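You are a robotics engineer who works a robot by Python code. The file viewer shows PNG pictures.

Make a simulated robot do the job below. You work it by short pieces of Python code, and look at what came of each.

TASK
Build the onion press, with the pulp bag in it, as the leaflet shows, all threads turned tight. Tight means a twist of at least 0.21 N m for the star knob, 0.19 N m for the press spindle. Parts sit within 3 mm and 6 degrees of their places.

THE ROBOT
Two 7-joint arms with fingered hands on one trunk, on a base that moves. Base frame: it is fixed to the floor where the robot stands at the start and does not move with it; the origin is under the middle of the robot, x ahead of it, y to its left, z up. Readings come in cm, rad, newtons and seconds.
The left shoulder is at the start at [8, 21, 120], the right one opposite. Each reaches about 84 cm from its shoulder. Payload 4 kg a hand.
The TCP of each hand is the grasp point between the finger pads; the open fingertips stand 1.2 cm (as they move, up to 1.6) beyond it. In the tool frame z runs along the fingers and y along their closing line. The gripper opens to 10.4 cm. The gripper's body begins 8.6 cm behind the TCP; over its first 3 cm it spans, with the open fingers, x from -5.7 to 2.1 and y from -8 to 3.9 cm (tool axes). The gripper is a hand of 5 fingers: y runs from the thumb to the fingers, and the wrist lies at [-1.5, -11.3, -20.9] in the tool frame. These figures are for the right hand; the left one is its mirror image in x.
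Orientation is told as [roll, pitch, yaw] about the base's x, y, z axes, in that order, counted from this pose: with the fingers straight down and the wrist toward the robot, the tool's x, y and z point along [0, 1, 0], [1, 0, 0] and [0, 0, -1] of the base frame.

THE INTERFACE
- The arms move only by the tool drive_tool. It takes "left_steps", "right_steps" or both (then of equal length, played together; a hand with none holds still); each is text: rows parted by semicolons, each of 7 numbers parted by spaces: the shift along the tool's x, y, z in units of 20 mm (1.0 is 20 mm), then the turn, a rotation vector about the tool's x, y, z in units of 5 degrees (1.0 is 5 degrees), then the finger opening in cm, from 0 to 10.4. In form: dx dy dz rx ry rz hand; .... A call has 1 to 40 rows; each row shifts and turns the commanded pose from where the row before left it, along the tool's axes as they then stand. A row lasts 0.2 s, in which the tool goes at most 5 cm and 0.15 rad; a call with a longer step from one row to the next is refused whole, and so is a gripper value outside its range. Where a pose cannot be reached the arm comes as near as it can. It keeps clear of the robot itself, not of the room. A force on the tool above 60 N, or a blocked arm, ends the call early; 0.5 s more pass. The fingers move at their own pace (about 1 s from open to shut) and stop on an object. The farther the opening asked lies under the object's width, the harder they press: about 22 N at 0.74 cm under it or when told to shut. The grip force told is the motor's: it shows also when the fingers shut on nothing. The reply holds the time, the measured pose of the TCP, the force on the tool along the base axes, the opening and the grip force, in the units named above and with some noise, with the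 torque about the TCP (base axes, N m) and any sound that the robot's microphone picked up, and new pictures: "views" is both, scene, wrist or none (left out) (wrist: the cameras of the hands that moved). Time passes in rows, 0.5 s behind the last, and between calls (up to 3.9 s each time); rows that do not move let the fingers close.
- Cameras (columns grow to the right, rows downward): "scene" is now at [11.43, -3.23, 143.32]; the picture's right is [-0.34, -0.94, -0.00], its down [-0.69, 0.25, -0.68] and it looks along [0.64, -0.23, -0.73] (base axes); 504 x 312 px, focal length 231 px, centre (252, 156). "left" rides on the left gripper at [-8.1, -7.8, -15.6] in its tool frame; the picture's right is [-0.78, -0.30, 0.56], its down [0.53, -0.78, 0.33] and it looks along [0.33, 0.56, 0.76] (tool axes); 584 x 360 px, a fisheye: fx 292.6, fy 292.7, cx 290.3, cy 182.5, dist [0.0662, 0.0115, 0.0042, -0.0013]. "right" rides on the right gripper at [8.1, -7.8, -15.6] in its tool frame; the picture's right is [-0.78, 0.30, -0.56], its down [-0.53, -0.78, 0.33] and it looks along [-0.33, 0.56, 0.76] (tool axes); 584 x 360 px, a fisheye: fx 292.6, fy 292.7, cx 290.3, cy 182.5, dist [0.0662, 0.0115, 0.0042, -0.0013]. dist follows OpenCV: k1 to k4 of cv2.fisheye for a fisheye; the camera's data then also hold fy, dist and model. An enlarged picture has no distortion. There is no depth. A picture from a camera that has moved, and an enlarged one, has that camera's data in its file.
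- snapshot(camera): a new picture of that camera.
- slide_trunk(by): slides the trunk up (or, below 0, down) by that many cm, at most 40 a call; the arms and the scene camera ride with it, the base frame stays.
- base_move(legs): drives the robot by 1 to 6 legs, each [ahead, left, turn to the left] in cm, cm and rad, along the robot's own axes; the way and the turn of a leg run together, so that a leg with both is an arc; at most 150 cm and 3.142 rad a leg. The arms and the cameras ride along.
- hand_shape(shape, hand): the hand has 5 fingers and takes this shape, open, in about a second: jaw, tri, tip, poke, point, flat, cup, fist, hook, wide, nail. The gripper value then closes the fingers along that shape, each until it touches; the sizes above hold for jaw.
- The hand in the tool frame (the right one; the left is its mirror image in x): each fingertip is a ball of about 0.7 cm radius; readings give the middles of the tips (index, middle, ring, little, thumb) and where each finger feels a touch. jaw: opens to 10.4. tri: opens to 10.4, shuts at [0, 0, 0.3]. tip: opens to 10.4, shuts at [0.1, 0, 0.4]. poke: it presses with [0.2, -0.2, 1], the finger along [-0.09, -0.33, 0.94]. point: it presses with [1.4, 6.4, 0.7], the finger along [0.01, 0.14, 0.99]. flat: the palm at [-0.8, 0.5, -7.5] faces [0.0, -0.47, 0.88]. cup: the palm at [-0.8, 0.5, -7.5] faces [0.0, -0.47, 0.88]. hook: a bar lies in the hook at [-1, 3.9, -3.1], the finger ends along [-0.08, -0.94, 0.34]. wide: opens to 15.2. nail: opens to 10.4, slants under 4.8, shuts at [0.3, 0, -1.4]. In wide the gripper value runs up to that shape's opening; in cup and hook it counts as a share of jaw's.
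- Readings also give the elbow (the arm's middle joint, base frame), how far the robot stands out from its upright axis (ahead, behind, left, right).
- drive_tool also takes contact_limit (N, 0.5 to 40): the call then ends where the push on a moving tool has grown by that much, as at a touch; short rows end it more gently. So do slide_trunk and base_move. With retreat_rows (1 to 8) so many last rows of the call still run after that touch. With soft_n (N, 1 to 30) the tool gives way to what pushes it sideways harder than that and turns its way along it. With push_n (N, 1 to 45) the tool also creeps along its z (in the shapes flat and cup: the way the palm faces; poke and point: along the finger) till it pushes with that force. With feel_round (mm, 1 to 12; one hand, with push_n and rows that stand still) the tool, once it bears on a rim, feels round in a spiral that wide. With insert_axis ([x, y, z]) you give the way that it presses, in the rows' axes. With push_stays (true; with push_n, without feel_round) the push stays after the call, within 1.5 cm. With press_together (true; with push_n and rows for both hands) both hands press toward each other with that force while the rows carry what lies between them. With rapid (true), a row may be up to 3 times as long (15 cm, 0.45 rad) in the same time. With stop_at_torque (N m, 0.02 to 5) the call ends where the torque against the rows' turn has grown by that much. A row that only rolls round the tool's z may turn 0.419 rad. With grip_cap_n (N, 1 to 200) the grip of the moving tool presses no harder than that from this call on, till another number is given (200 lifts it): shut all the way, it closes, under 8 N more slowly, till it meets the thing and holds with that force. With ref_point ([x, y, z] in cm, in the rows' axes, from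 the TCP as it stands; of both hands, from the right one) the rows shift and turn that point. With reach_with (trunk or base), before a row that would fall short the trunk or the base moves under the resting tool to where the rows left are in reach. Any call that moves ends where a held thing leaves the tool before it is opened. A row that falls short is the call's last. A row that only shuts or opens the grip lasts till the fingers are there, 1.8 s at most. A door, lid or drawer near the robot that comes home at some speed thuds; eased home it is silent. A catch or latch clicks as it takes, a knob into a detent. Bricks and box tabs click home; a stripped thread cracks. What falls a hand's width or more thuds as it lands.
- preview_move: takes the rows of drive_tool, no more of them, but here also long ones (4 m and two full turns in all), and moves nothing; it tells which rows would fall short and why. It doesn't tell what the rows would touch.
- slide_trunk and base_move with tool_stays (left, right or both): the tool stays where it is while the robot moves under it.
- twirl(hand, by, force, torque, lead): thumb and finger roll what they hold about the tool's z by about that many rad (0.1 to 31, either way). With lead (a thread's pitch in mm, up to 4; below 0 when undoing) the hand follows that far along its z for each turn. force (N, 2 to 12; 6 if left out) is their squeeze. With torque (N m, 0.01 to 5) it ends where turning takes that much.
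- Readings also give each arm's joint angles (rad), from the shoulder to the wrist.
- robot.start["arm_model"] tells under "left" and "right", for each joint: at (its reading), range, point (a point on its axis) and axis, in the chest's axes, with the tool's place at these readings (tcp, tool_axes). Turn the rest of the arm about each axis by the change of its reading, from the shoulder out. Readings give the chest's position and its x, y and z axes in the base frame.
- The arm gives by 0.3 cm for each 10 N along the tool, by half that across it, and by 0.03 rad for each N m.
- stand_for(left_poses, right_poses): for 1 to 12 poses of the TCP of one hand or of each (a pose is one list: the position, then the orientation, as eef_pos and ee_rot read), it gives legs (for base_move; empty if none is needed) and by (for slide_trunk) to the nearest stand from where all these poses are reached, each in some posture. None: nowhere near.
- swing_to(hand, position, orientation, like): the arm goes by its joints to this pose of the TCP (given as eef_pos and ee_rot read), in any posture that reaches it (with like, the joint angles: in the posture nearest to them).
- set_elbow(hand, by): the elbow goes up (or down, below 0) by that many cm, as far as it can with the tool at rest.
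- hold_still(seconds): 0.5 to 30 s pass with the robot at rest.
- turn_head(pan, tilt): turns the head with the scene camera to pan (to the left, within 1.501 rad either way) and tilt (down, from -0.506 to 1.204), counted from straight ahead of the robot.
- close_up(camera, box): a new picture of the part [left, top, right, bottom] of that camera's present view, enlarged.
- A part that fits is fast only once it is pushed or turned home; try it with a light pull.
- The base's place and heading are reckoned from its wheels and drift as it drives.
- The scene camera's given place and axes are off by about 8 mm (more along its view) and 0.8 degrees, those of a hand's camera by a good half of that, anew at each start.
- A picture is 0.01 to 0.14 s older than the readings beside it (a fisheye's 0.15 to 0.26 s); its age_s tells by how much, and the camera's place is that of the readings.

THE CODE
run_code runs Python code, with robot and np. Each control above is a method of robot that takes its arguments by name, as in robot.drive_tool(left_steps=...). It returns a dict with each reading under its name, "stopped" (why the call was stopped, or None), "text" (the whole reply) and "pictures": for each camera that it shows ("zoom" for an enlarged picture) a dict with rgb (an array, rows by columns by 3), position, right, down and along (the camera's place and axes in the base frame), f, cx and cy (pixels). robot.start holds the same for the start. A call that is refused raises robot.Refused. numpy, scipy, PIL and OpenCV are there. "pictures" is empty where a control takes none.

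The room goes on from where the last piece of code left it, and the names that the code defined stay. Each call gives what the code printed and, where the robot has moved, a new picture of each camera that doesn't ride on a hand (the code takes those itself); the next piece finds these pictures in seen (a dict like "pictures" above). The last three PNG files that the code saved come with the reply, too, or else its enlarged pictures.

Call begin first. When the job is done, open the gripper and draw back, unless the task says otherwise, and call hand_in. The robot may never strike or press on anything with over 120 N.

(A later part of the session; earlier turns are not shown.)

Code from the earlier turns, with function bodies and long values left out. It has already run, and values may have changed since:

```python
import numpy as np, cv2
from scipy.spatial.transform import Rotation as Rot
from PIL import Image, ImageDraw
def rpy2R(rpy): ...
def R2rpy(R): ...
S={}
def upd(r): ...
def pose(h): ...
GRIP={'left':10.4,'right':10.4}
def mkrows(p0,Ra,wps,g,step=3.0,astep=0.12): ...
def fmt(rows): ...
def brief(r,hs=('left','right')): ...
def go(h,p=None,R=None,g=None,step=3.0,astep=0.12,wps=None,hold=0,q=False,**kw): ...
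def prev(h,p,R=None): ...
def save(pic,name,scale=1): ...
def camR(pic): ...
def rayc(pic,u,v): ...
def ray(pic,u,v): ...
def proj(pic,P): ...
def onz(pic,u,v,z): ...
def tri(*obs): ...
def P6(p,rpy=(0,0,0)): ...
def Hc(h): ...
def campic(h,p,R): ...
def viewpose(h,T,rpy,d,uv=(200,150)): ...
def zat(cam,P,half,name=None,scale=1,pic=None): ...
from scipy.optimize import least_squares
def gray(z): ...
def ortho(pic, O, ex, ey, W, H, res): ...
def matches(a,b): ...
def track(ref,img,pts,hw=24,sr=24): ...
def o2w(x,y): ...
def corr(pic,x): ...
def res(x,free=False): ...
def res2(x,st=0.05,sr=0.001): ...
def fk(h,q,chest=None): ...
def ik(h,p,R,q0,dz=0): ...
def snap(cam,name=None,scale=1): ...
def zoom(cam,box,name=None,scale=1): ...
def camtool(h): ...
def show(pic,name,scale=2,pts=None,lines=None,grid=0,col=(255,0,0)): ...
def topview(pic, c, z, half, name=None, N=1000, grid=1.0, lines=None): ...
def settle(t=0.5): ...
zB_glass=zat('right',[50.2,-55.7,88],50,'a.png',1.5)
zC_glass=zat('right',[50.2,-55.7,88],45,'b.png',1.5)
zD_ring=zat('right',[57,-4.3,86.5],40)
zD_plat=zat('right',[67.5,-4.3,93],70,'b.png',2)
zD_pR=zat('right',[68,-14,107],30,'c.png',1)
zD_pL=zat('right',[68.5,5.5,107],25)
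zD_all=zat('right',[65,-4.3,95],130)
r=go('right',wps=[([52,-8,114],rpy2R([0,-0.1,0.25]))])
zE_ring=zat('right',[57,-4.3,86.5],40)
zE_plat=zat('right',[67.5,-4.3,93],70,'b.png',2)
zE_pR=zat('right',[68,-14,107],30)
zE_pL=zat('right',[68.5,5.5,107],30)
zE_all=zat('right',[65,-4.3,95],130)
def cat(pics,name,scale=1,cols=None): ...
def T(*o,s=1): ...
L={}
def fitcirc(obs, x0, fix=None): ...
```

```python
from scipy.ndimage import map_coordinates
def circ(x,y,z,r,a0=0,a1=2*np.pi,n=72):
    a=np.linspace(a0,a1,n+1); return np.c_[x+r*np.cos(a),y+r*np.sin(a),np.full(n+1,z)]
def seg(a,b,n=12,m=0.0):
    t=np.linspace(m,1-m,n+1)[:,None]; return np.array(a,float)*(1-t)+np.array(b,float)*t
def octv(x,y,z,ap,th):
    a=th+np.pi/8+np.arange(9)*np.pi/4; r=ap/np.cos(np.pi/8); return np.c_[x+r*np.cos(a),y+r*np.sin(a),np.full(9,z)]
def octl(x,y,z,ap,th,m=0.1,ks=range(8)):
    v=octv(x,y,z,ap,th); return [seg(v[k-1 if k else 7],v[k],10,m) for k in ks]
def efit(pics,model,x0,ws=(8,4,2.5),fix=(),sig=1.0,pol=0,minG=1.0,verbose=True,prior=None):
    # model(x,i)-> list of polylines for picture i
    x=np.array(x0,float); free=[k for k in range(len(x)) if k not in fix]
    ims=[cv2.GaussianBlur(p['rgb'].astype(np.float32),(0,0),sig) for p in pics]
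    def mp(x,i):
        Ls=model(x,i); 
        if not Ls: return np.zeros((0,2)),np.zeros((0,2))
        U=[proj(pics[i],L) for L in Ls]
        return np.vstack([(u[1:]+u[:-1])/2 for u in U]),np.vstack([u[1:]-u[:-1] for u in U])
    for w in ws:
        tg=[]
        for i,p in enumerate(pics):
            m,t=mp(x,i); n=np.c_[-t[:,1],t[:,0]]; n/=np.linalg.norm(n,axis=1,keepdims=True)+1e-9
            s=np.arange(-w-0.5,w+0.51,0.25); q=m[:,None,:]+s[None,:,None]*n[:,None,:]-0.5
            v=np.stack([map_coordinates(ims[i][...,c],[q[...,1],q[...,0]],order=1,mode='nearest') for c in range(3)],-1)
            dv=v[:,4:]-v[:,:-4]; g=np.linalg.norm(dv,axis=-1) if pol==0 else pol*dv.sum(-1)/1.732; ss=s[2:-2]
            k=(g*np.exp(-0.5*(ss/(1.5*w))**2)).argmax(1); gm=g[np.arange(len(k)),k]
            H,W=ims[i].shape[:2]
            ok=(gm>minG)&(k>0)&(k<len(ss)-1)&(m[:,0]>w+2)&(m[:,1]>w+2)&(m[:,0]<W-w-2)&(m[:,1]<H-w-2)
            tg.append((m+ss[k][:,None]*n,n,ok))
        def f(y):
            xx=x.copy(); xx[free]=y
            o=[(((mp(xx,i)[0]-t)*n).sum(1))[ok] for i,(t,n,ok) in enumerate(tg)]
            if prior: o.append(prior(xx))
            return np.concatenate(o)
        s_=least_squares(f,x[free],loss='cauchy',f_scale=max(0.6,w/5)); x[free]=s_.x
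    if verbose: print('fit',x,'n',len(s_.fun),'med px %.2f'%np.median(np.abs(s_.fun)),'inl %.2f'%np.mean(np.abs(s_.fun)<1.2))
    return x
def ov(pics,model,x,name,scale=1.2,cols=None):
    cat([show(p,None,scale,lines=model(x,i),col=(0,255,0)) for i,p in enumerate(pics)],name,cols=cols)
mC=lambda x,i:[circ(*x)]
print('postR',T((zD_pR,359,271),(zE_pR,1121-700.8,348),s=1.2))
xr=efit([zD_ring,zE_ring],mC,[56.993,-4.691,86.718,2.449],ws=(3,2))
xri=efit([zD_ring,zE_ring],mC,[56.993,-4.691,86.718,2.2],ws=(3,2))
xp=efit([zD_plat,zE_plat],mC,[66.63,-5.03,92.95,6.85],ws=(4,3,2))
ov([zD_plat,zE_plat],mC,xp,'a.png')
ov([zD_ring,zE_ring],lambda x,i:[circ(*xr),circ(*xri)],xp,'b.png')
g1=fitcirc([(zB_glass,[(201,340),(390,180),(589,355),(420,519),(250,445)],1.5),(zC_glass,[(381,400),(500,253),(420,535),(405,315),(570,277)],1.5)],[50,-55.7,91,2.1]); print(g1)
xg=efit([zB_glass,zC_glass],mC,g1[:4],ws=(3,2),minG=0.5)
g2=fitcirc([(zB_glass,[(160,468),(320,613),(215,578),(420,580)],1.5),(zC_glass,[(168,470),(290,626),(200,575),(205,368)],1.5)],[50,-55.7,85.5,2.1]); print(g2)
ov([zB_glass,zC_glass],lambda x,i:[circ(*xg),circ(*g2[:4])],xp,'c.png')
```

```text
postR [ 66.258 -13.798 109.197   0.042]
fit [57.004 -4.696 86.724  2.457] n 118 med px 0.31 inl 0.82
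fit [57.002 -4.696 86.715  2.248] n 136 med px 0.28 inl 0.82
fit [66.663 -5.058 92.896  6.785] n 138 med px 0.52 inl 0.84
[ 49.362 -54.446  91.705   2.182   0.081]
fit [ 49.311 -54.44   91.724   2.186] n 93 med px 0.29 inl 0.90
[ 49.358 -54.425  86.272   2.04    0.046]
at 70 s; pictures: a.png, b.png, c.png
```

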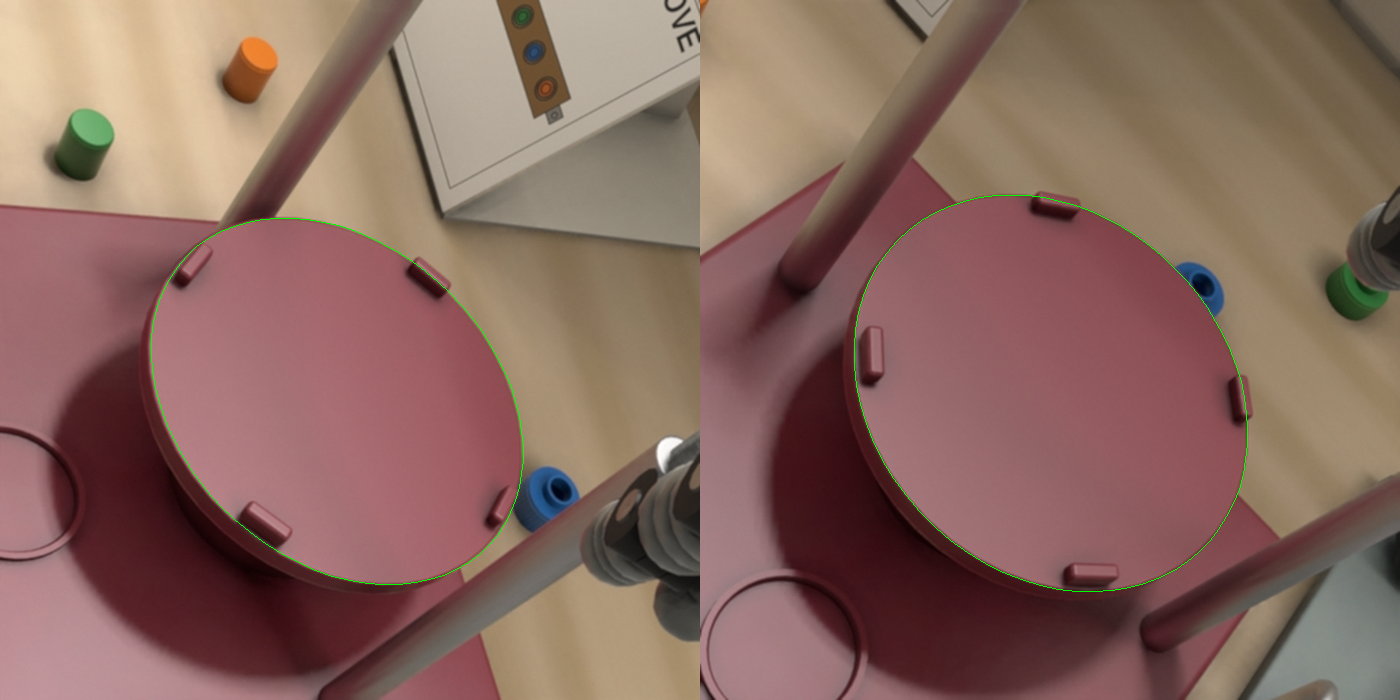

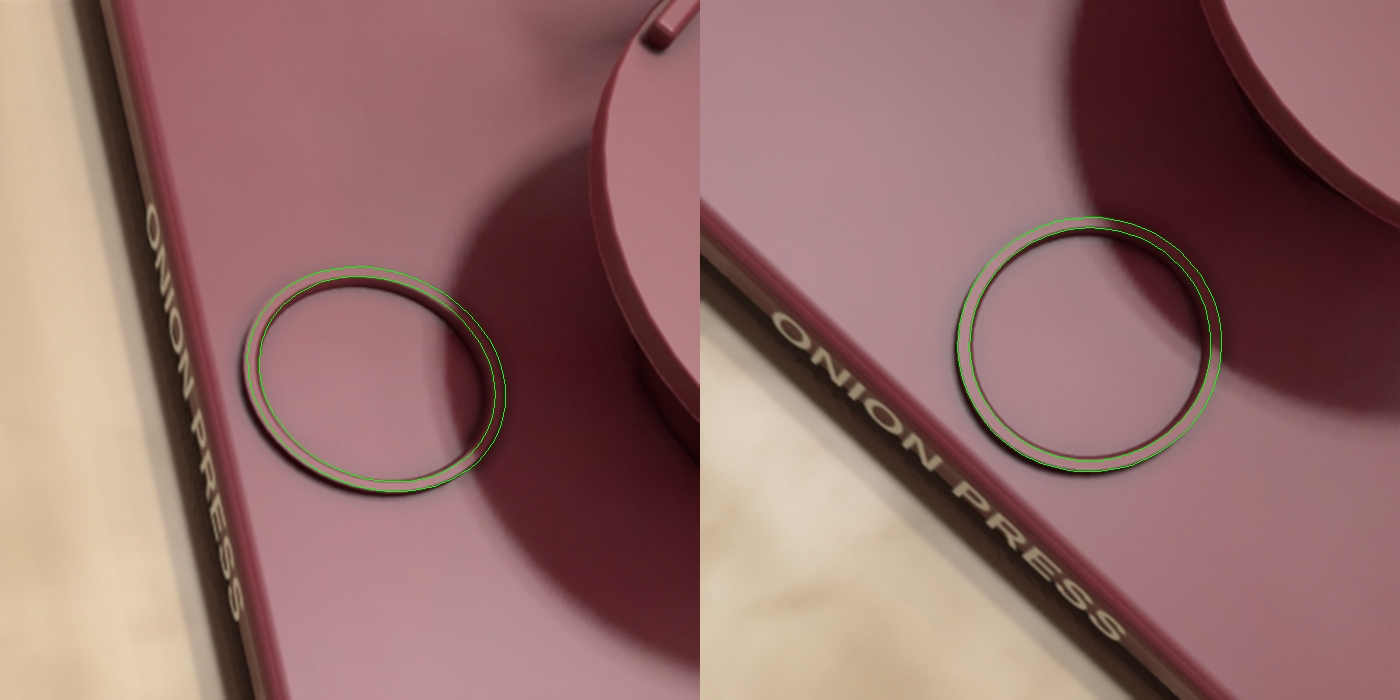

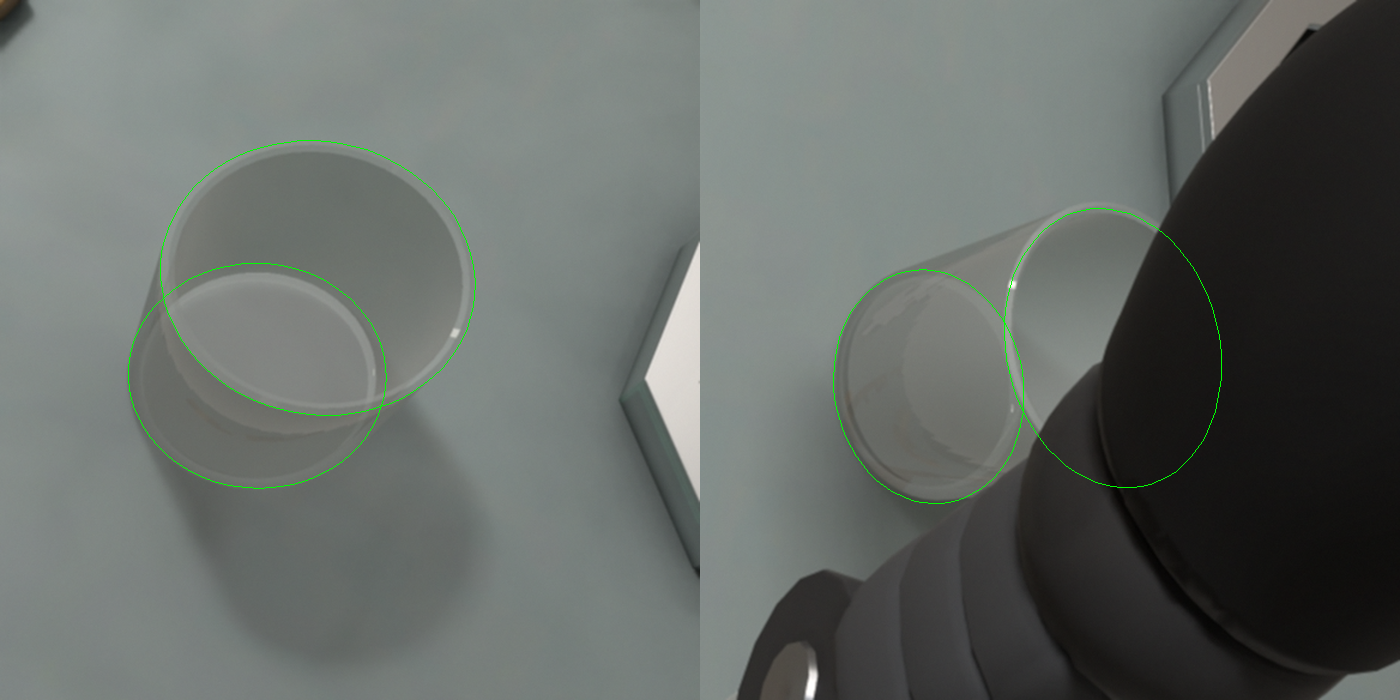

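```python
r=go('right',[50,-40,112],rpy2R([0,0,0.5]))
ims=[]
for sh in('tri','tip','nail','jaw'):
    r=upd(robot.hand_shape(shape=sh,hand='right')); 
    for g in (7,4.3,2.5,0.8):
        r=go('right',g=g,q=True,hold=2); print(sh,g,r['right_width'],r['right_fingertips'])
        if g==2.5: ims.append(zoom('scene',[250,70,370,190]))
cat(ims,'a.png',1.3,2)
```

```text
t=73.1 stop=None
 right p=[49.7, -39.78, 112.03] rpy=[0.0, 0.001, 0.496] F=[-0.4, 0.3, 0.3] T=[-0.01, 0.01, 0.01] w=10.37 gf=0.0
tri 7 7.02 [[0.91, 4.08, 0.37], [-0.89, 4.2, 0.39], [-2.52, -0.64, -5.52], [-3.64, -0.82, -6.09], [0.03, -4.3, 0.25]]
tri 4.3 4.22 [[0.91, 2.85, 0.37], [-0.83, 2.79, 0.3], [-2.52, -0.64, -5.52], [-3.66, -0.79, -6.21], [0.03, -2.91, 0.38]]
tri 2.5 2.3 [[0.79, 2.07, 0.38], [-0.99, 1.92, 0.4], [-2.52, -0.64, -5.52], [-3.67, -0.81, -6.23], [0.05, -2.04, 0.38]]
tri 0.8 0.84 [[0.85, 1.03, 0.34], [-0.87, 0.92, 0.29], [-2.48, -0.71, -5.71], [-3.57, -0.84, -6.23], [-0.04, -0.97, 0.12]]
tip 7 7.19 [[0.0, 4.23, 0.37], [-0.95, -0.42, -4.74], [-2.57, -0.73, -5.55], [-3.61, -0.87, -6.17], [-0.03, -4.31, 0.23]]
tip 4.3 4.23 [[0.09, 2.82, 0.3], [-0.95, -0.42, -4.74], [-2.43, -0.73, -5.58], [-3.75, -0.8, -6.16], [0.0, -2.88, 0.34]]
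tip 2.5 2.47 [[0.01, 1.89, 0.38], [-0.95, -0.42, -4.74], [-2.49, -0.74, -5.46], [-3.57, -0.69, -6.16], [0.02, -2.04, 0.28]]
tip 0.8 0.88 [[0.09, 0.97, 0.38], [-0.89, -0.42, -4.78], [-2.37, -0.68, -5.56], [-3.57, -0.69, -6.16], [-0.03, -1.14, 0.24]]
nail 7 7.01 [[0.0, 4.23, 0.21], [-0.91, -0.46, -4.7], [-2.53, -0.73, -5.51], [-3.55, -0.76, -6.1], [0.02, -4.35, 0.21]]
nail 4.3 4.25 [[0.29, 2.95, -1.42], [-0.92, -0.35, -4.73], [-2.53, -0.73, -5.51], [-3.57, -0.75, -6.23], [0.19, -2.89, -1.55]]
nail 2.5 2.58 [[0.39, 2.0, -1.39], [-0.92, -0.44, -4.74], [-2.53, -0.73, -5.51], [-3.57, -0.75, -6.23], [0.1, -2.01, -1.5]]
nail 0.8 0.86 [[0.35, 1.24, -1.32], [-0.92, -0.44, -4.74], [-2.53, -0.73, -5.51], [-3.74, -0.77, -6.17], [0.29, -1.25, -1.48]]
jaw 7 6.91 [[0.63, 4.17, 0.45], [-1.15, 4.34, 0.46], [-2.72, 4.26, -0.01], [-4.29, 4.53, -1.33], [-0.01, -4.21, 0.23]]
jaw 4.3 4.25 [[0.65, 2.93, 0.42], [-1.08, 2.82, 0.37], [-2.79, 2.98, 0.09], [-4.22, 3.06, -1.2], [-0.01, -2.89, 0.3]]
jaw 2.5 2.5 [[0.6, 1.97, 0.44], [-1.16, 1.94, 0.27], [-2.68, 2.14, 0.0], [-4.23, 2.12, -1.17], [0.1, -2.07, 0.22]]
jaw 0.8 0.78 [[0.54, 1.12, 0.45], [-1.12, 1.19, 0.4], [-2.83, 1.0, 0.06], [-4.28, 1.47, -1.23], [0.04, -1.23, 0.3]]
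at 101 s; pictures: scene, a.png
```

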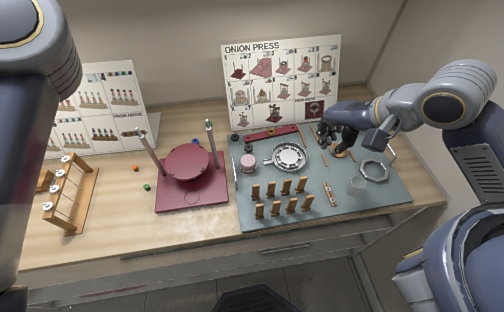

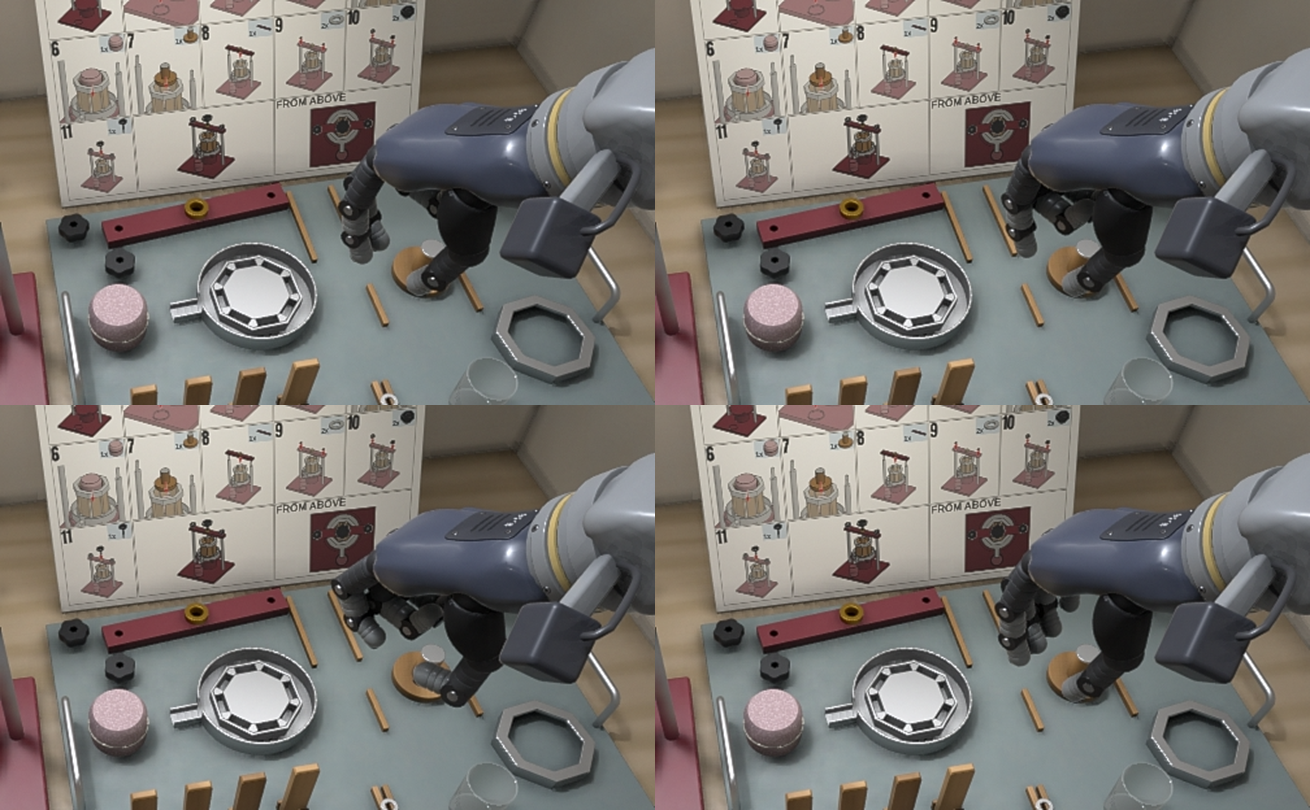

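```python
def fine(h,p,R,tol=0.04,atol=0.003,n=3,**kw):
    for i in range(n):
        p0,Ra=pose(h)
        if np.linalg.norm(p0-p)<tol and Rot.from_matrix(Ra.T@R).magnitude()<atol: break
        r=go(h,p,R,q=True,hold=1,**kw)
        if r['stopped']: print('STOP',r['stopped']); break
    return pose(h)[0]-p
def mv(h,p,R=None,via=(),g=None,q=False,**kw):
    if R is None: R=pose(h)[1]
    elif np.ndim(R)==0: R=rpy2R([0,0,R])
    p=np.array(p,float)
    wps=[(np.array(a,float),(rpy2R([0,0,b]) if np.ndim(b)==0 and b is not None else b)) for a,b in via]+[(p,R)]
    r=go(h,wps=wps,g=g,q=True,**kw)
    if r['stopped']: print(r['text']); raise RuntimeError('stopped')
    e=fine(h,p,R)
    if not q: print(h,'at',S[h+'_eef_pos'],S[h+'_ee_rot'],'err',e,'elbow',S[h+'_elbow'],'q',S[h+'_joint angles'],'w',S[h+'_width'],'gf',S[h+'_grip_force'])
    if np.linalg.norm(e)>0.4: print(S['text']); raise RuntimeError('short')
    return r
def shape(h,s):
    r=upd(robot.hand_shape(shape=s,hand=h)); GRIP[h]=10.4; return r
def grip(h,g,cap=None,hold=2,**kw):
    if cap: kw['grip_cap_n']=cap
    GRIP[h]=g
    r=upd(robot.drive_tool(**{h+'_steps':fmt([[0]*6+[g]]*(1+hold))},**kw)); rep(r,h); return r
def rep(r,h='right'):
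    std=('time_s','trunk travel','robot x','stands out','chest','head pan')
    other='left' if h=='right' else 'right'
    print(' | '.join(l for l in r['text'].split('\n') if not l.startswith(std) and not l.startswith(other) and 'joint' not in l and 'elbow' not in l and '_shape' not in l))
shape('right','tri')
GL=np.array([49.33,-54.43,0])
mv('right',GL+[0,0,96],0.5,via=[([49.3,-54.4,108],0.5)],g=7)
z1=zat('right',GL+[0,0,90],70,'a.png',1.5)
print(efit([z1],mC,[49.33,-54.43,91.72,2.186],ws=(6,3,2),fix=(2,),minG=0.5))
```

```text
right at [49.31, -54.49, 95.92] [0.001, 0.003, 0.496] err [-0.02 -0.06 -0.08] elbow [12.23, -54.88, 107.54] q [1.857, 0.754, -1.393, 1.772, 1.216, -1.365, -0.757] w 7.08 gf 0.1
fit [ 49.393 -54.481  91.72    2.138] n 53 med px 0.50 inl 0.70
[ 49.393 -54.481  91.72    2.138]
at 107 s; pictures: scene, a.png
```

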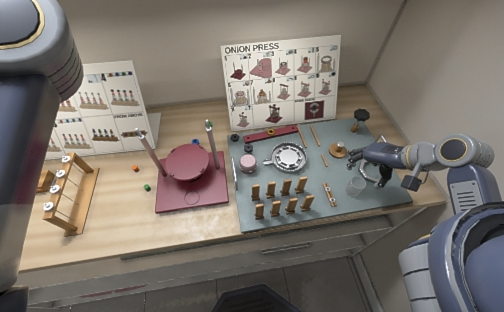

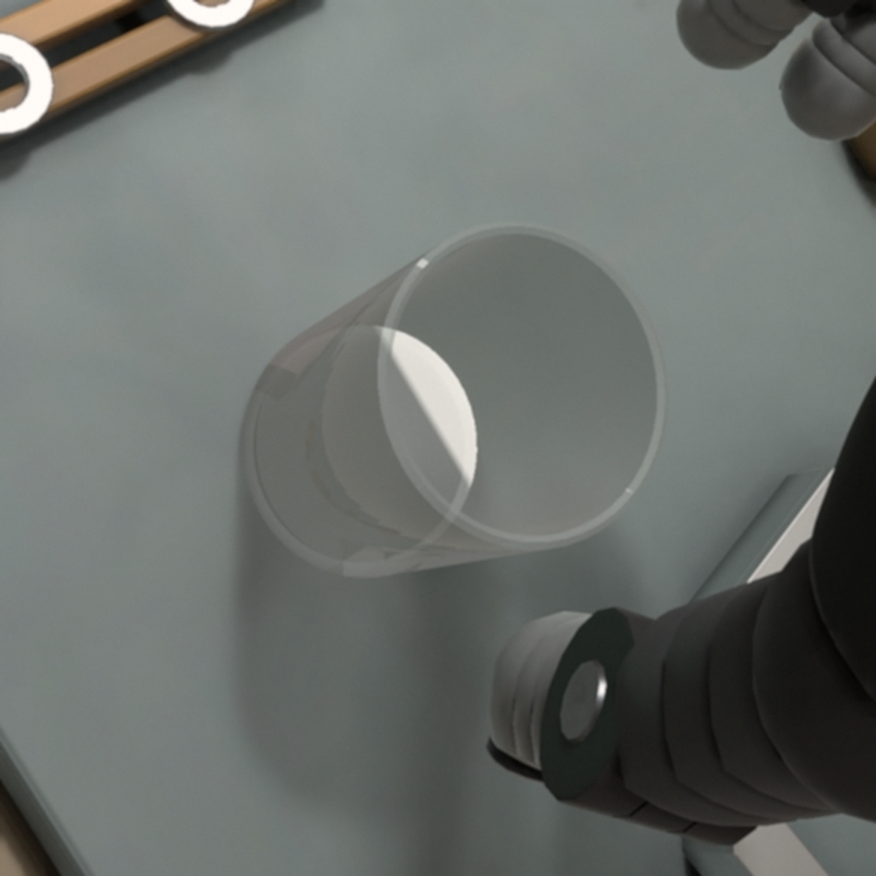

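```python
GL=np.array([49.36,-54.45,0])
r=go('right',GL+[0,0,90.2],rpy2R([0,0,0.5]),contact_limit=5)
print(fine('right',GL+[0,0,90.2],rpy2R([0,0,0.5])))
r=grip('right',0,cap=8)
z1=zat('right',GL+[0,0,90],80,'a.png',1.5)
```

```text
t=109.6 stop=None
 right p=[49.41, -54.49, 90.31] rpy=[0.002, 0.003, 0.497] F=[-0.9, 0.1, -0.2] T=[0.02, 0.01, 0.03] w=7.08 gf=0.1
[ 0.17 -0.07  0.06]
right_eef_pos: [49.53, -54.53, 90.25] | right_ee_rot: [0.0, -0.002, 0.498] | right_contact_force: [0.0, 0.2, 0.1] | right_mean force: [0.08, -0.12, 0.12] | right_torque: [0.03, 0.01, 0.0] | right_width: 0.0 | right_grip_force: 8.1 | right_fingertips: [[0.88, 0.28, 0.41], [-0.97, 0.19, 0.3], [-2.55, -0.71, -5.98], [-3.62, -0.7, -6.66], [-0.05, -0.49, 0.18]]
at 115 s; pictures: scene, a.png
```

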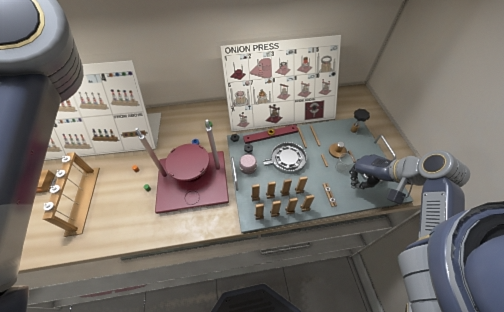

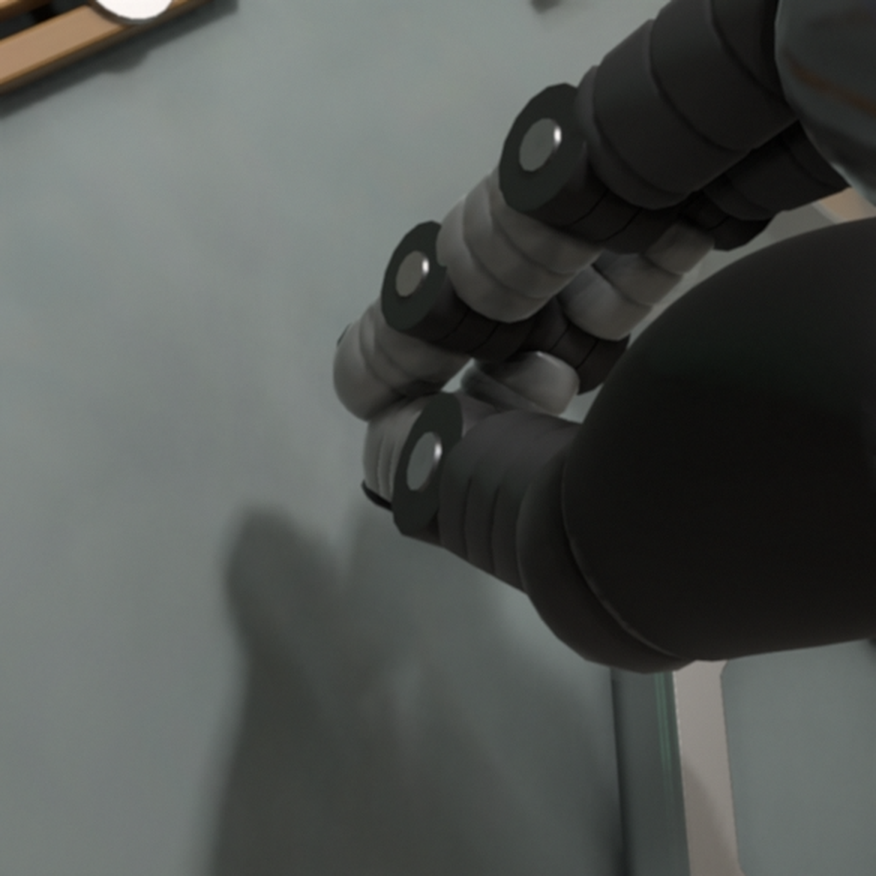

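```python
print(r['text'])
z=zoom('scene',[305,130,405,210],'a.png',2); snap('right','b.png',2)
```

```text
time_s: 114.8
left_eef_pos: [46.56, 25.57, 126.93]
left_ee_rot: [0.001, 0.004, -0.001]
left_contact_force: [0.5, -0.4, 0.3]
left_mean force: [-0.03, -0.04, -0.12]
left_torque: [0.01, 0.02, -0.02]
left_width: 10.36
left_grip_force: 0.0
left_shape: jaw
left_fingertips: [[-0.56, 5.76, 0.29], [0.98, 5.94, 0.42], [2.78, 6.0, -0.02], [4.28, 5.74, -1.89], [0.0, -5.89, 0.16]]
left_joint angles: [-0.154, 1.995, 1.105, 1.902, -1.478, -1.986, -1.7]
left_elbow: [46.85, 0.25, 141.65]
right_eef_pos: [49.53, -54.53, 90.25]
right_ee_rot: [0.0, -0.002, 0.498]
right_contact_force: [0.0, 0.2, 0.1]
right_mean force: [0.08, -0.12, 0.12]
right_torque: [0.03, 0.01, 0.0]
right_width: 0.0
right_grip_force: 8.1
right_shape: tri
right_fingertips: [[0.88, 0.28, 0.41], [-0.97, 0.19, 0.3], [-2.55, -0.71, -5.98], [-3.62, -0.7, -6.66], [-0.05, -0.49, 0.18]]
right_joint angles: [1.836, 0.45, -1.232, 1.667, 0.984, -1.449, -0.998]
right_elbow: [14.79, -47.23, 102.4]
right joints allow a turn about the tool's z of: [1.571, -2.793]
trunk travel left (down, up): [-67.3, 16.7]
robot x, y, heading: [11.6, -14.78, -0.005]
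stands out: [42.8, 27.0, 46.6, 52.1]
chest position: [11.91, -14.83, 129.79]
chest axes: [[1.0, 0.0004, -0.0019], [-0.0004, 1.0, 0.0004], [0.0019, -0.0004, 1.0]]
head pan, tilt: [-0.201, 0.951]
at 115 s; pictures: a.png, b.png
```

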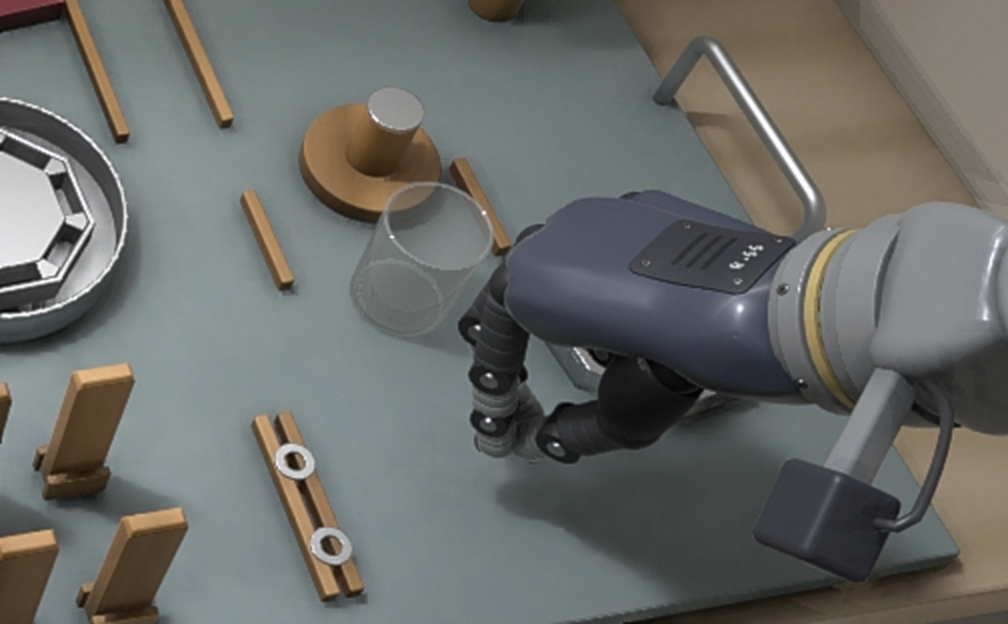

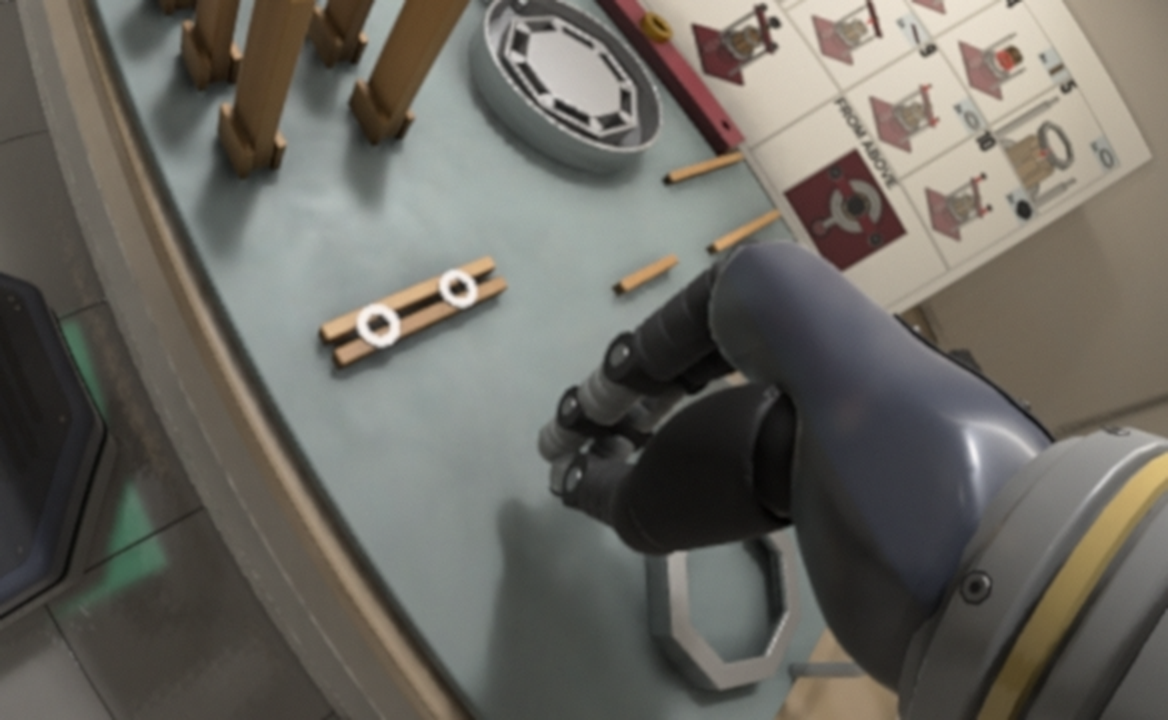

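```python
p,R=pose('right')
mv('right',p+[-1,0,9],0.5)
mv('right',[56,-56,100],0.3,g=5)
def tips(h):
    p,R=pose(h); return p+np.array(S[h+'_fingertips'])@R.T
def ball(pic,c,r):
    d=c-pic['position']; d/=np.linalg.norm(d); a=np.cross(d,[0,0,1.]); a/=np.linalg.norm(a); b=np.cross(d,a); t=np.linspace(0,2*np.pi,30)[:,None]
    return c+r*(np.cos(t)*a+np.sin(t)*b)
settle()
z1=zat('right',pose('right')[0]+[0,0,-3],95); show(z1,'a.png',2,lines=[ball(z1,c,0.7) for c in tips('right')[[0,1,4]]],col=(0,255,0))
zoom('scene',[305,130,405,210],'b.png',2)
```

```text
right at [48.44, -54.49, 99.17] [-0.002, -0.004, 0.494] err [-0.09  0.04 -0.08] elbow [17.02, -49.76, 103.16] q [1.663, 0.522, -0.942, 1.845, 1.035, -1.705, -0.829] w 0.0 gf 8.1
right at [56.15, -56.06, 100.1] [0.0, 0.007, 0.303] err [ 0.15 -0.06  0.1 ] elbow [21.28, -53.33, 105.17] q [1.4, 0.663, -0.881, 1.688, 0.937, -1.534, -0.552] w 4.97 gf 0.1
at 121 s; pictures: scene, a.png, b.png
```

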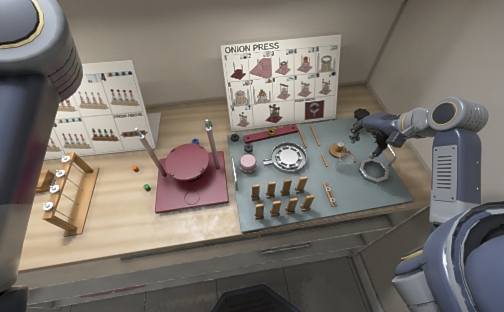

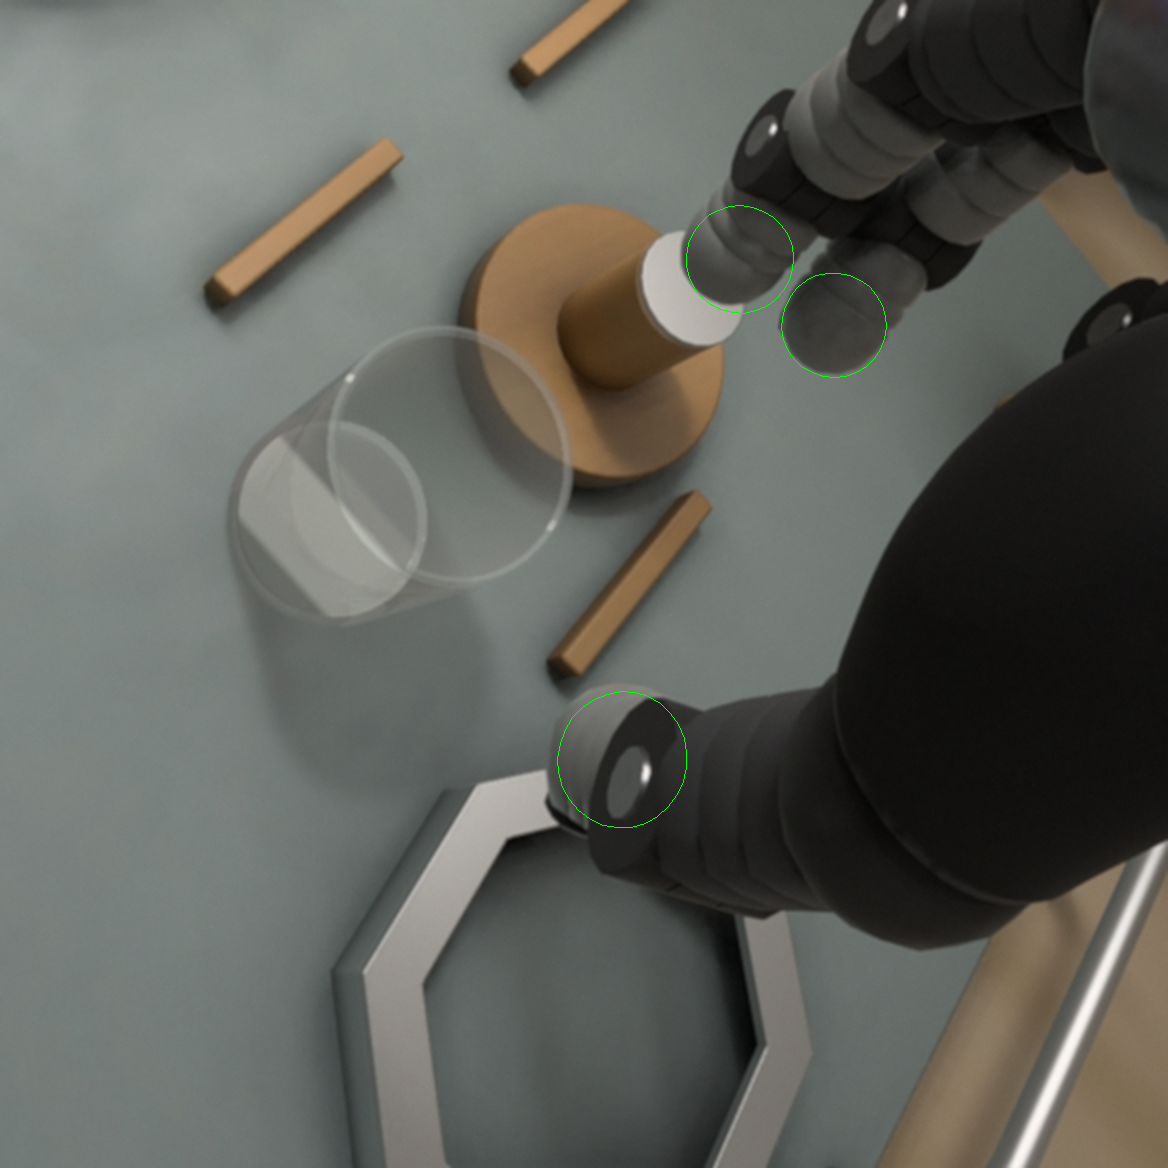

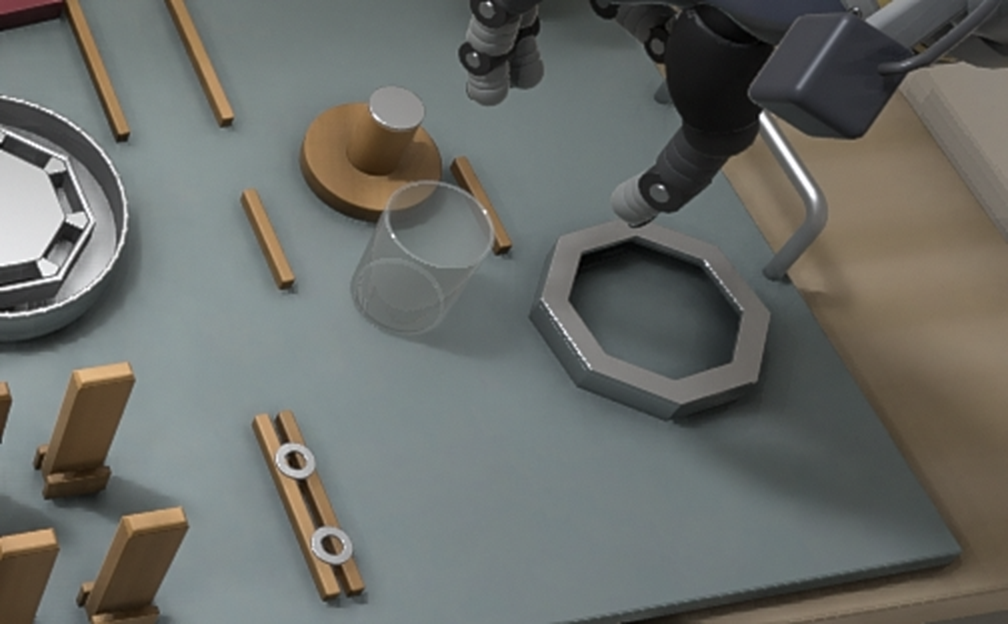

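```python
g1=fitcirc([(z1,[(328,440),(445,325),(574,470),(460,583),(350,378),(553,530)],2)],[58,-55,91.72,2.1],fix={2:91.72}); print(g1)
xg=efit([z1],mC,g1[:4],ws=(2,1.5),fix=(2,),minG=0.5)
def raw(h,d,rv=(0,0,0),hold=1,**kw):
    # shift d (base axes, cm), turn rv (base axes, rad)
    p,R=pose(h); rows=[list(R.T@np.array(d,float)/2)+list(np.degrees(R.T@np.array(rv,float))/5)+[GRIP[h]]]+[[0]*6+[GRIP[h]]]*hold
    return upd(robot.drive_tool(**{h+'_steps':fmt(rows)},**kw))
for d in [(0,0,0),(0,0,0),(0.1,0,0),(0.1,0,0),(0.1,0,0),(-0.1,0,0),(-0.1,0,0),(-0.1,0,0),(0,0.1,0),(0,0.1,0),(0,-0.1,0),(0,-0.1,0),(0,0,0.1),(0,0,0.1),(0,0,-0.1),(0,0,-0.1)]:
    r=raw('right',d); print(d,r['right_eef_pos'],r['right_ee_rot'],r['right_joint angles'],r['chest position'])
```

```text
[ 58.233 -54.682  91.72    2.174   0.039]
fit [ 58.224 -54.667  91.72    2.171] n 70 med px 0.25 inl 0.99
(0, 0, 0) [56.13, -56.07, 100.1] [0.001, 0.006, 0.301] [1.401, 0.661, -0.881, 1.688, 0.937, -1.534, -0.552] [12.01, -14.87, 129.93]
(0, 0, 0) [56.13, -56.07, 100.1] [0.001, 0.006, 0.301] [1.401, 0.661, -0.881, 1.688, 0.937, -1.534, -0.552] [12.01, -14.87, 129.93]
(0.1, 0, 0) [56.25, -55.99, 100.21] [0.001, 0.007, 0.301] [1.398, 0.665, -0.88, 1.682, 0.939, -1.532, -0.552] [12.01, -14.87, 129.93]
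(0.1, 0, 0) [56.39, -56.03, 100.18] [0.002, 0.007, 0.302] [1.396, 0.667, -0.88, 1.684, 0.937, -1.532, -0.55] [12.01, -14.87, 129.93]
(0.1, 0, 0) [56.47, -55.99, 100.22] [0.002, 0.007, 0.302] [1.389, 0.67, -0.88, 1.679, 0.937, -1.531, -0.546] [12.02, -14.87, 129.93]
(-0.1, 0, 0) [56.4, -56.18, 100.0] [0.002, 0.007, 0.302] [1.395, 0.667, -0.88, 1.681, 0.937, -1.531, -0.55] [12.01, -14.87, 129.93]
(-0.1, 0, 0) [56.38, -56.13, 100.16] [0.002, 0.007, 0.302] [1.396, 0.667, -0.88, 1.682, 0.937, -1.534, -0.552] [12.01, -14.87, 129.93]
(-0.1, 0, 0) [56.03, -56.18, 100.09] [0.001, 0.008, 0.303] [1.398, 0.665, -0.878, 1.686, 0.939, -1.536, -0.552] [12.02, -14.87, 129.93]
(0, 0.1, 0) [56.19, -55.82, 100.28] [0.001, 0.008, 0.303] [1.396, 0.663, -0.88, 1.689, 0.935, -1.536, -0.548] [12.02, -14.87, 129.93]
(0, 0.1, 0) [56.12, -55.74, 100.08] [0.002, 0.005, 0.302] [1.398, 0.66, -0.881, 1.693, 0.934, -1.536, -0.548] [12.01, -14.87, 129.93]
(0, -0.1, 0) [56.12, -55.78, 100.1] [0.002, 0.005, 0.302] [1.398, 0.66, -0.88, 1.691, 0.934, -1.536, -0.548] [12.01, -14.87, 129.93]
(0, -0.1, 0) [56.09, -55.99, 100.24] [0.002, 0.005, 0.302] [1.4, 0.661, -0.878, 1.686, 0.937, -1.536, -0.553] [12.01, -14.87, 129.93]
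(0, 0, 0.1) [56.03, -56.02, 100.24] [0.003, 0.007, 0.3] [1.398, 0.665, -0.876, 1.686, 0.939, -1.538, -0.552] [12.01, -14.87, 129.93]
(0, 0, 0.1) [56.08, -56.03, 100.31] [0.003, 0.007, 0.3] [1.398, 0.667, -0.874, 1.689, 0.939, -1.541, -0.548] [12.01, -14.87, 129.93]
(0, 0, -0.1) [56.11, -56.01, 100.26] [0.003, 0.006, 0.302] [1.396, 0.665, -0.876, 1.689, 0.939, -1.539, -0.548] [12.01, -14.87, 129.93]
(0, 0, -0.1) [56.18, -56.04, 100.36] [0.003, 0.006, 0.302] [1.398, 0.665, -0.876, 1.686, 0.939, -1.538, -0.552] [12.01, -14.87, 129.93]
at 130 s; pictures: scene
```

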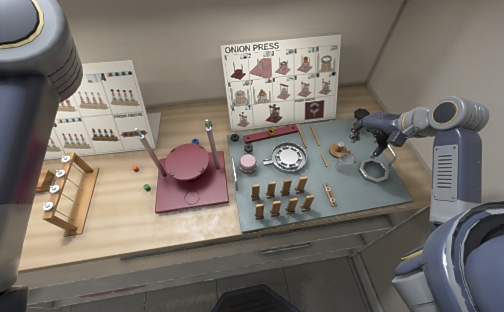

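```python
base=snap('right'); u,v=proj(base,[62.5,-49,86.5])[0]; box=[float(u-40),float(v-40),float(u+40),float(v+40)]
def gz(): 
    z=zoom('right',box); return z,cv2.GaussianBlur(cv2.cvtColor(z['rgb'],cv2.COLOR_RGB2GRAY),(0,0),1.5).astype(np.float32)
z0,g0=gz(); save(z0,'a.png'); c=np.zeros(3); p00=pose('right')[0]
Pf=onz(z0,292,292,86.3)
for d in [(0.1,0,0),(0.1,0,0),(0.1,0,0),(-0.1,0,0),(-0.1,0,0),(-0.1,0,0),(0,0.1,0),(0,0.1,0),(0,-0.1,0),(0,-0.1,0),(0,-0.1,0),(0,-0.1,0),(0,0.2,0),(2,0,0),(-2,0,0),(0,2,0),(0,-2,0),(0,0,3),(0,0,-3),(-2,0,0),(2,0,0)]:
    r=raw('right',d,hold=2); c+=d; z,g=gz()
    if np.abs(c).max()>1: continue
    Wm=np.eye(2,3,dtype=np.float32); _,Wm=cv2.findTransformECC(g0,g,Wm,cv2.MOTION_TRANSLATION,(3,100,1e-6))
    Pn=onz(z0,292+Wm[0,2],292+Wm[1,2],86.3)
    print('cmd',c[:2],'seen',(Pf-Pn)[:2],'read',(Pf-Pn)[:2]+(onz(z,292+Wm[0,2],292+Wm[1,2],86.3)-Pf)[:2],pose('right')[0]-p00)
```

```text
cmd [0.1 0. ] seen [ 0.1   -0.003] read [0.12  0.013] [ 0.06 -0.02 -0.02]
cmd [0.2 0. ] seen [ 0.151 -0.025] read [ 0.139 -0.047] [ 0.19  0.04 -0.06]
cmd [0.3 0. ] seen [ 0.221 -0.055] read [ 0.146 -0.048] [ 0.19  0.04 -0.05]
cmd [0.2 0. ] seen [ 0.146 -0.078] read [0.232 0.074] [ 0.04 -0.06 -0.03]
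cmd [0.1 0. ] seen [0.035 0.002] read [0.094 0.133] [ 0.16  0.09 -0.09]
cmd [0. 0.] seen [-0.048 -0.019] read [0.079 0.077] [ 0.01  0.12 -0.1 ]
cmd [0.  0.1] seen [-0.109  0.131] read [-0.027  0.185] [-0.01  0.11 -0.13]
cmd [0.  0.2] seen [-0.114  0.243] read [-0.023  0.385] [-0.12  0.26 -0.15]
cmd [0.  0.1] seen [-0.011  0.117] read [0.07  0.172] [-0.05  0.11 -0.16]
cmd [0. 0.] seen [-0.009 -0.023] read [-0.084  0.124] [-0.06  0.11 -0.19]
cmd [ 0.  -0.1] seen [-0.009 -0.097] read [-0.061 -0.077] [-0.08 -0.13 -0.04]
cmd [ 0.  -0.2] seen [-0.045 -0.229] read [ 0.044 -0.129] [-0.11 -0.21 -0.18]
cmd [0. 0.] seen [ 0.019 -0.066] read [-0.003  0.254] [-0.02  0.09  0.02]
cmd [0. 0.] seen [0.208 0.056] read [0.328 0.113] [0.01 0.17 0.  ]
cmd [0. 0.] seen [0.087 0.196] read [0.139 0.152] [-0.05  0.17 -0.11]
cmd [0. 0.] seen [0.242 0.001] read [0.188 0.127] [ 0.06  0.05 -0.1 ]
cmd [0. 0.] seen [ 0.278 -0.163] read [ 0.196 -0.074] [-0.08 -0.11  0.07]
at 146 s; pictures: scene, a.png
```

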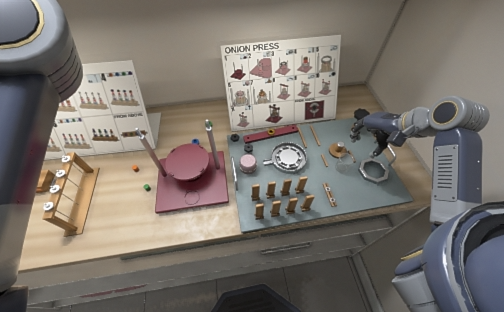

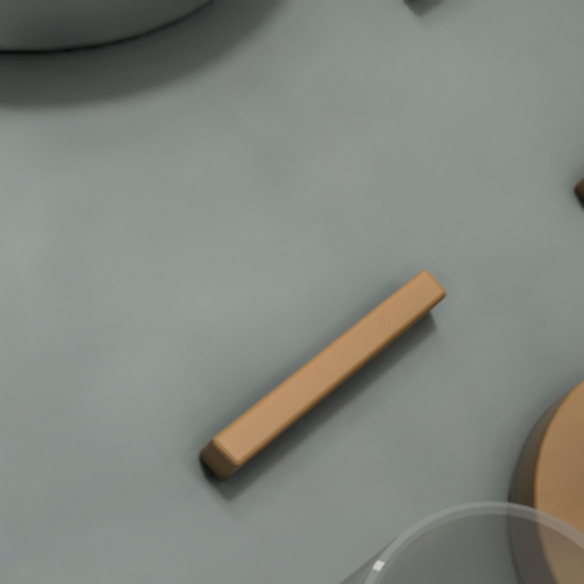

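```python
def fine(h,p,R,tol=0.12,atol=0.005,n=2,**kw):
    for i in range(n):
        p0,Ra=pose(h); e=p-p0; rv=Rot.from_matrix(R@Ra.T).as_rotvec()
        if np.linalg.norm(e)<tol and np.linalg.norm(rv)<atol: break
        k=0.8 if i==0 else 0.5
        if np.linalg.norm(e)>2: break
        r=raw(h,e*k,rv*k,**kw)
        if r['stopped']: print('STOP',r['stopped']); break
    return pose(h)[0]-p
GL=np.array([58.22,-54.67,0])
mv('right',GL+[0,0,95],0.5,g=6)
r=go('right',GL+[0,0,90.0],rpy2R([0,0,0.5]),contact_limit=4)
print(fine('right',GL+[0,0,90.0],rpy2R([0,0,0.5])))
ims=[zat('right',GL+[0,0,90],70)]
r=grip('right',5.0,cap=3); ims.append(zat('right',GL+[0,0,90],70))
r=grip('right',4.6,cap=3); ims.append(zat('right',GL+[0,0,90],70))
ims.append(zoom('scene',[320,135,380,185]))
cat(ims,'a.png',1.2,2)
```

```text
right at [58.31, -54.67, 94.96] [0.002, 0.001, 0.501] err [ 0.09  0.   -0.04] elbow [22.17, -52.98, 105.21] q [1.335, 0.641, -0.915, 1.506, 0.997, -1.443, -0.805] w 5.92 gf 0.0
t=150.5 stop=None
 right p=[57.8, -54.62, 90.07] rpy=[0.002, 0.001, 0.499] F=[0.4, 0.0, -0.5] T=[-0.02, 0.0, 0.0] w=5.92 gf=0.1
[ 0.12 -0.01 -0.05]
right_eef_pos: [58.33, -54.68, 89.95] | right_ee_rot: [0.002, 0.001, 0.501] | right_contact_force: [-0.5, 1.2, 0.4] | right_mean force: [-0.07, 0.09, -0.1] | right_torque: [-0.01, -0.01, -0.02] | right_width: 5.01 | right_grip_force: 0.0 | right_fingertips: [[0.85, 3.2, 0.42], [-0.89, 3.17, 0.36], [-2.51, -0.66, -5.52], [-3.62, -0.84, -6.21], [-0.01, -3.28, 0.3]]
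right_eef_pos: [58.33, -54.68, 89.95] | right_ee_rot: [0.002, 0.001, 0.499] | right_contact_force: [0.3, 0.0, -0.5] | right_mean force: [0.06, 0.07, 0.22] | right_torque: [0.0, -0.01, 0.01] | right_width: 4.54 | right_grip_force: 0.0 | right_fingertips: [[0.86, 3.12, 0.35], [-0.9, 3.02, 0.38], [-2.51, -0.66, -5.52], [-3.62, -0.84, -6.21], [0.01, -2.95, 0.35]]
at 154 s; pictures: scene, a.png
```

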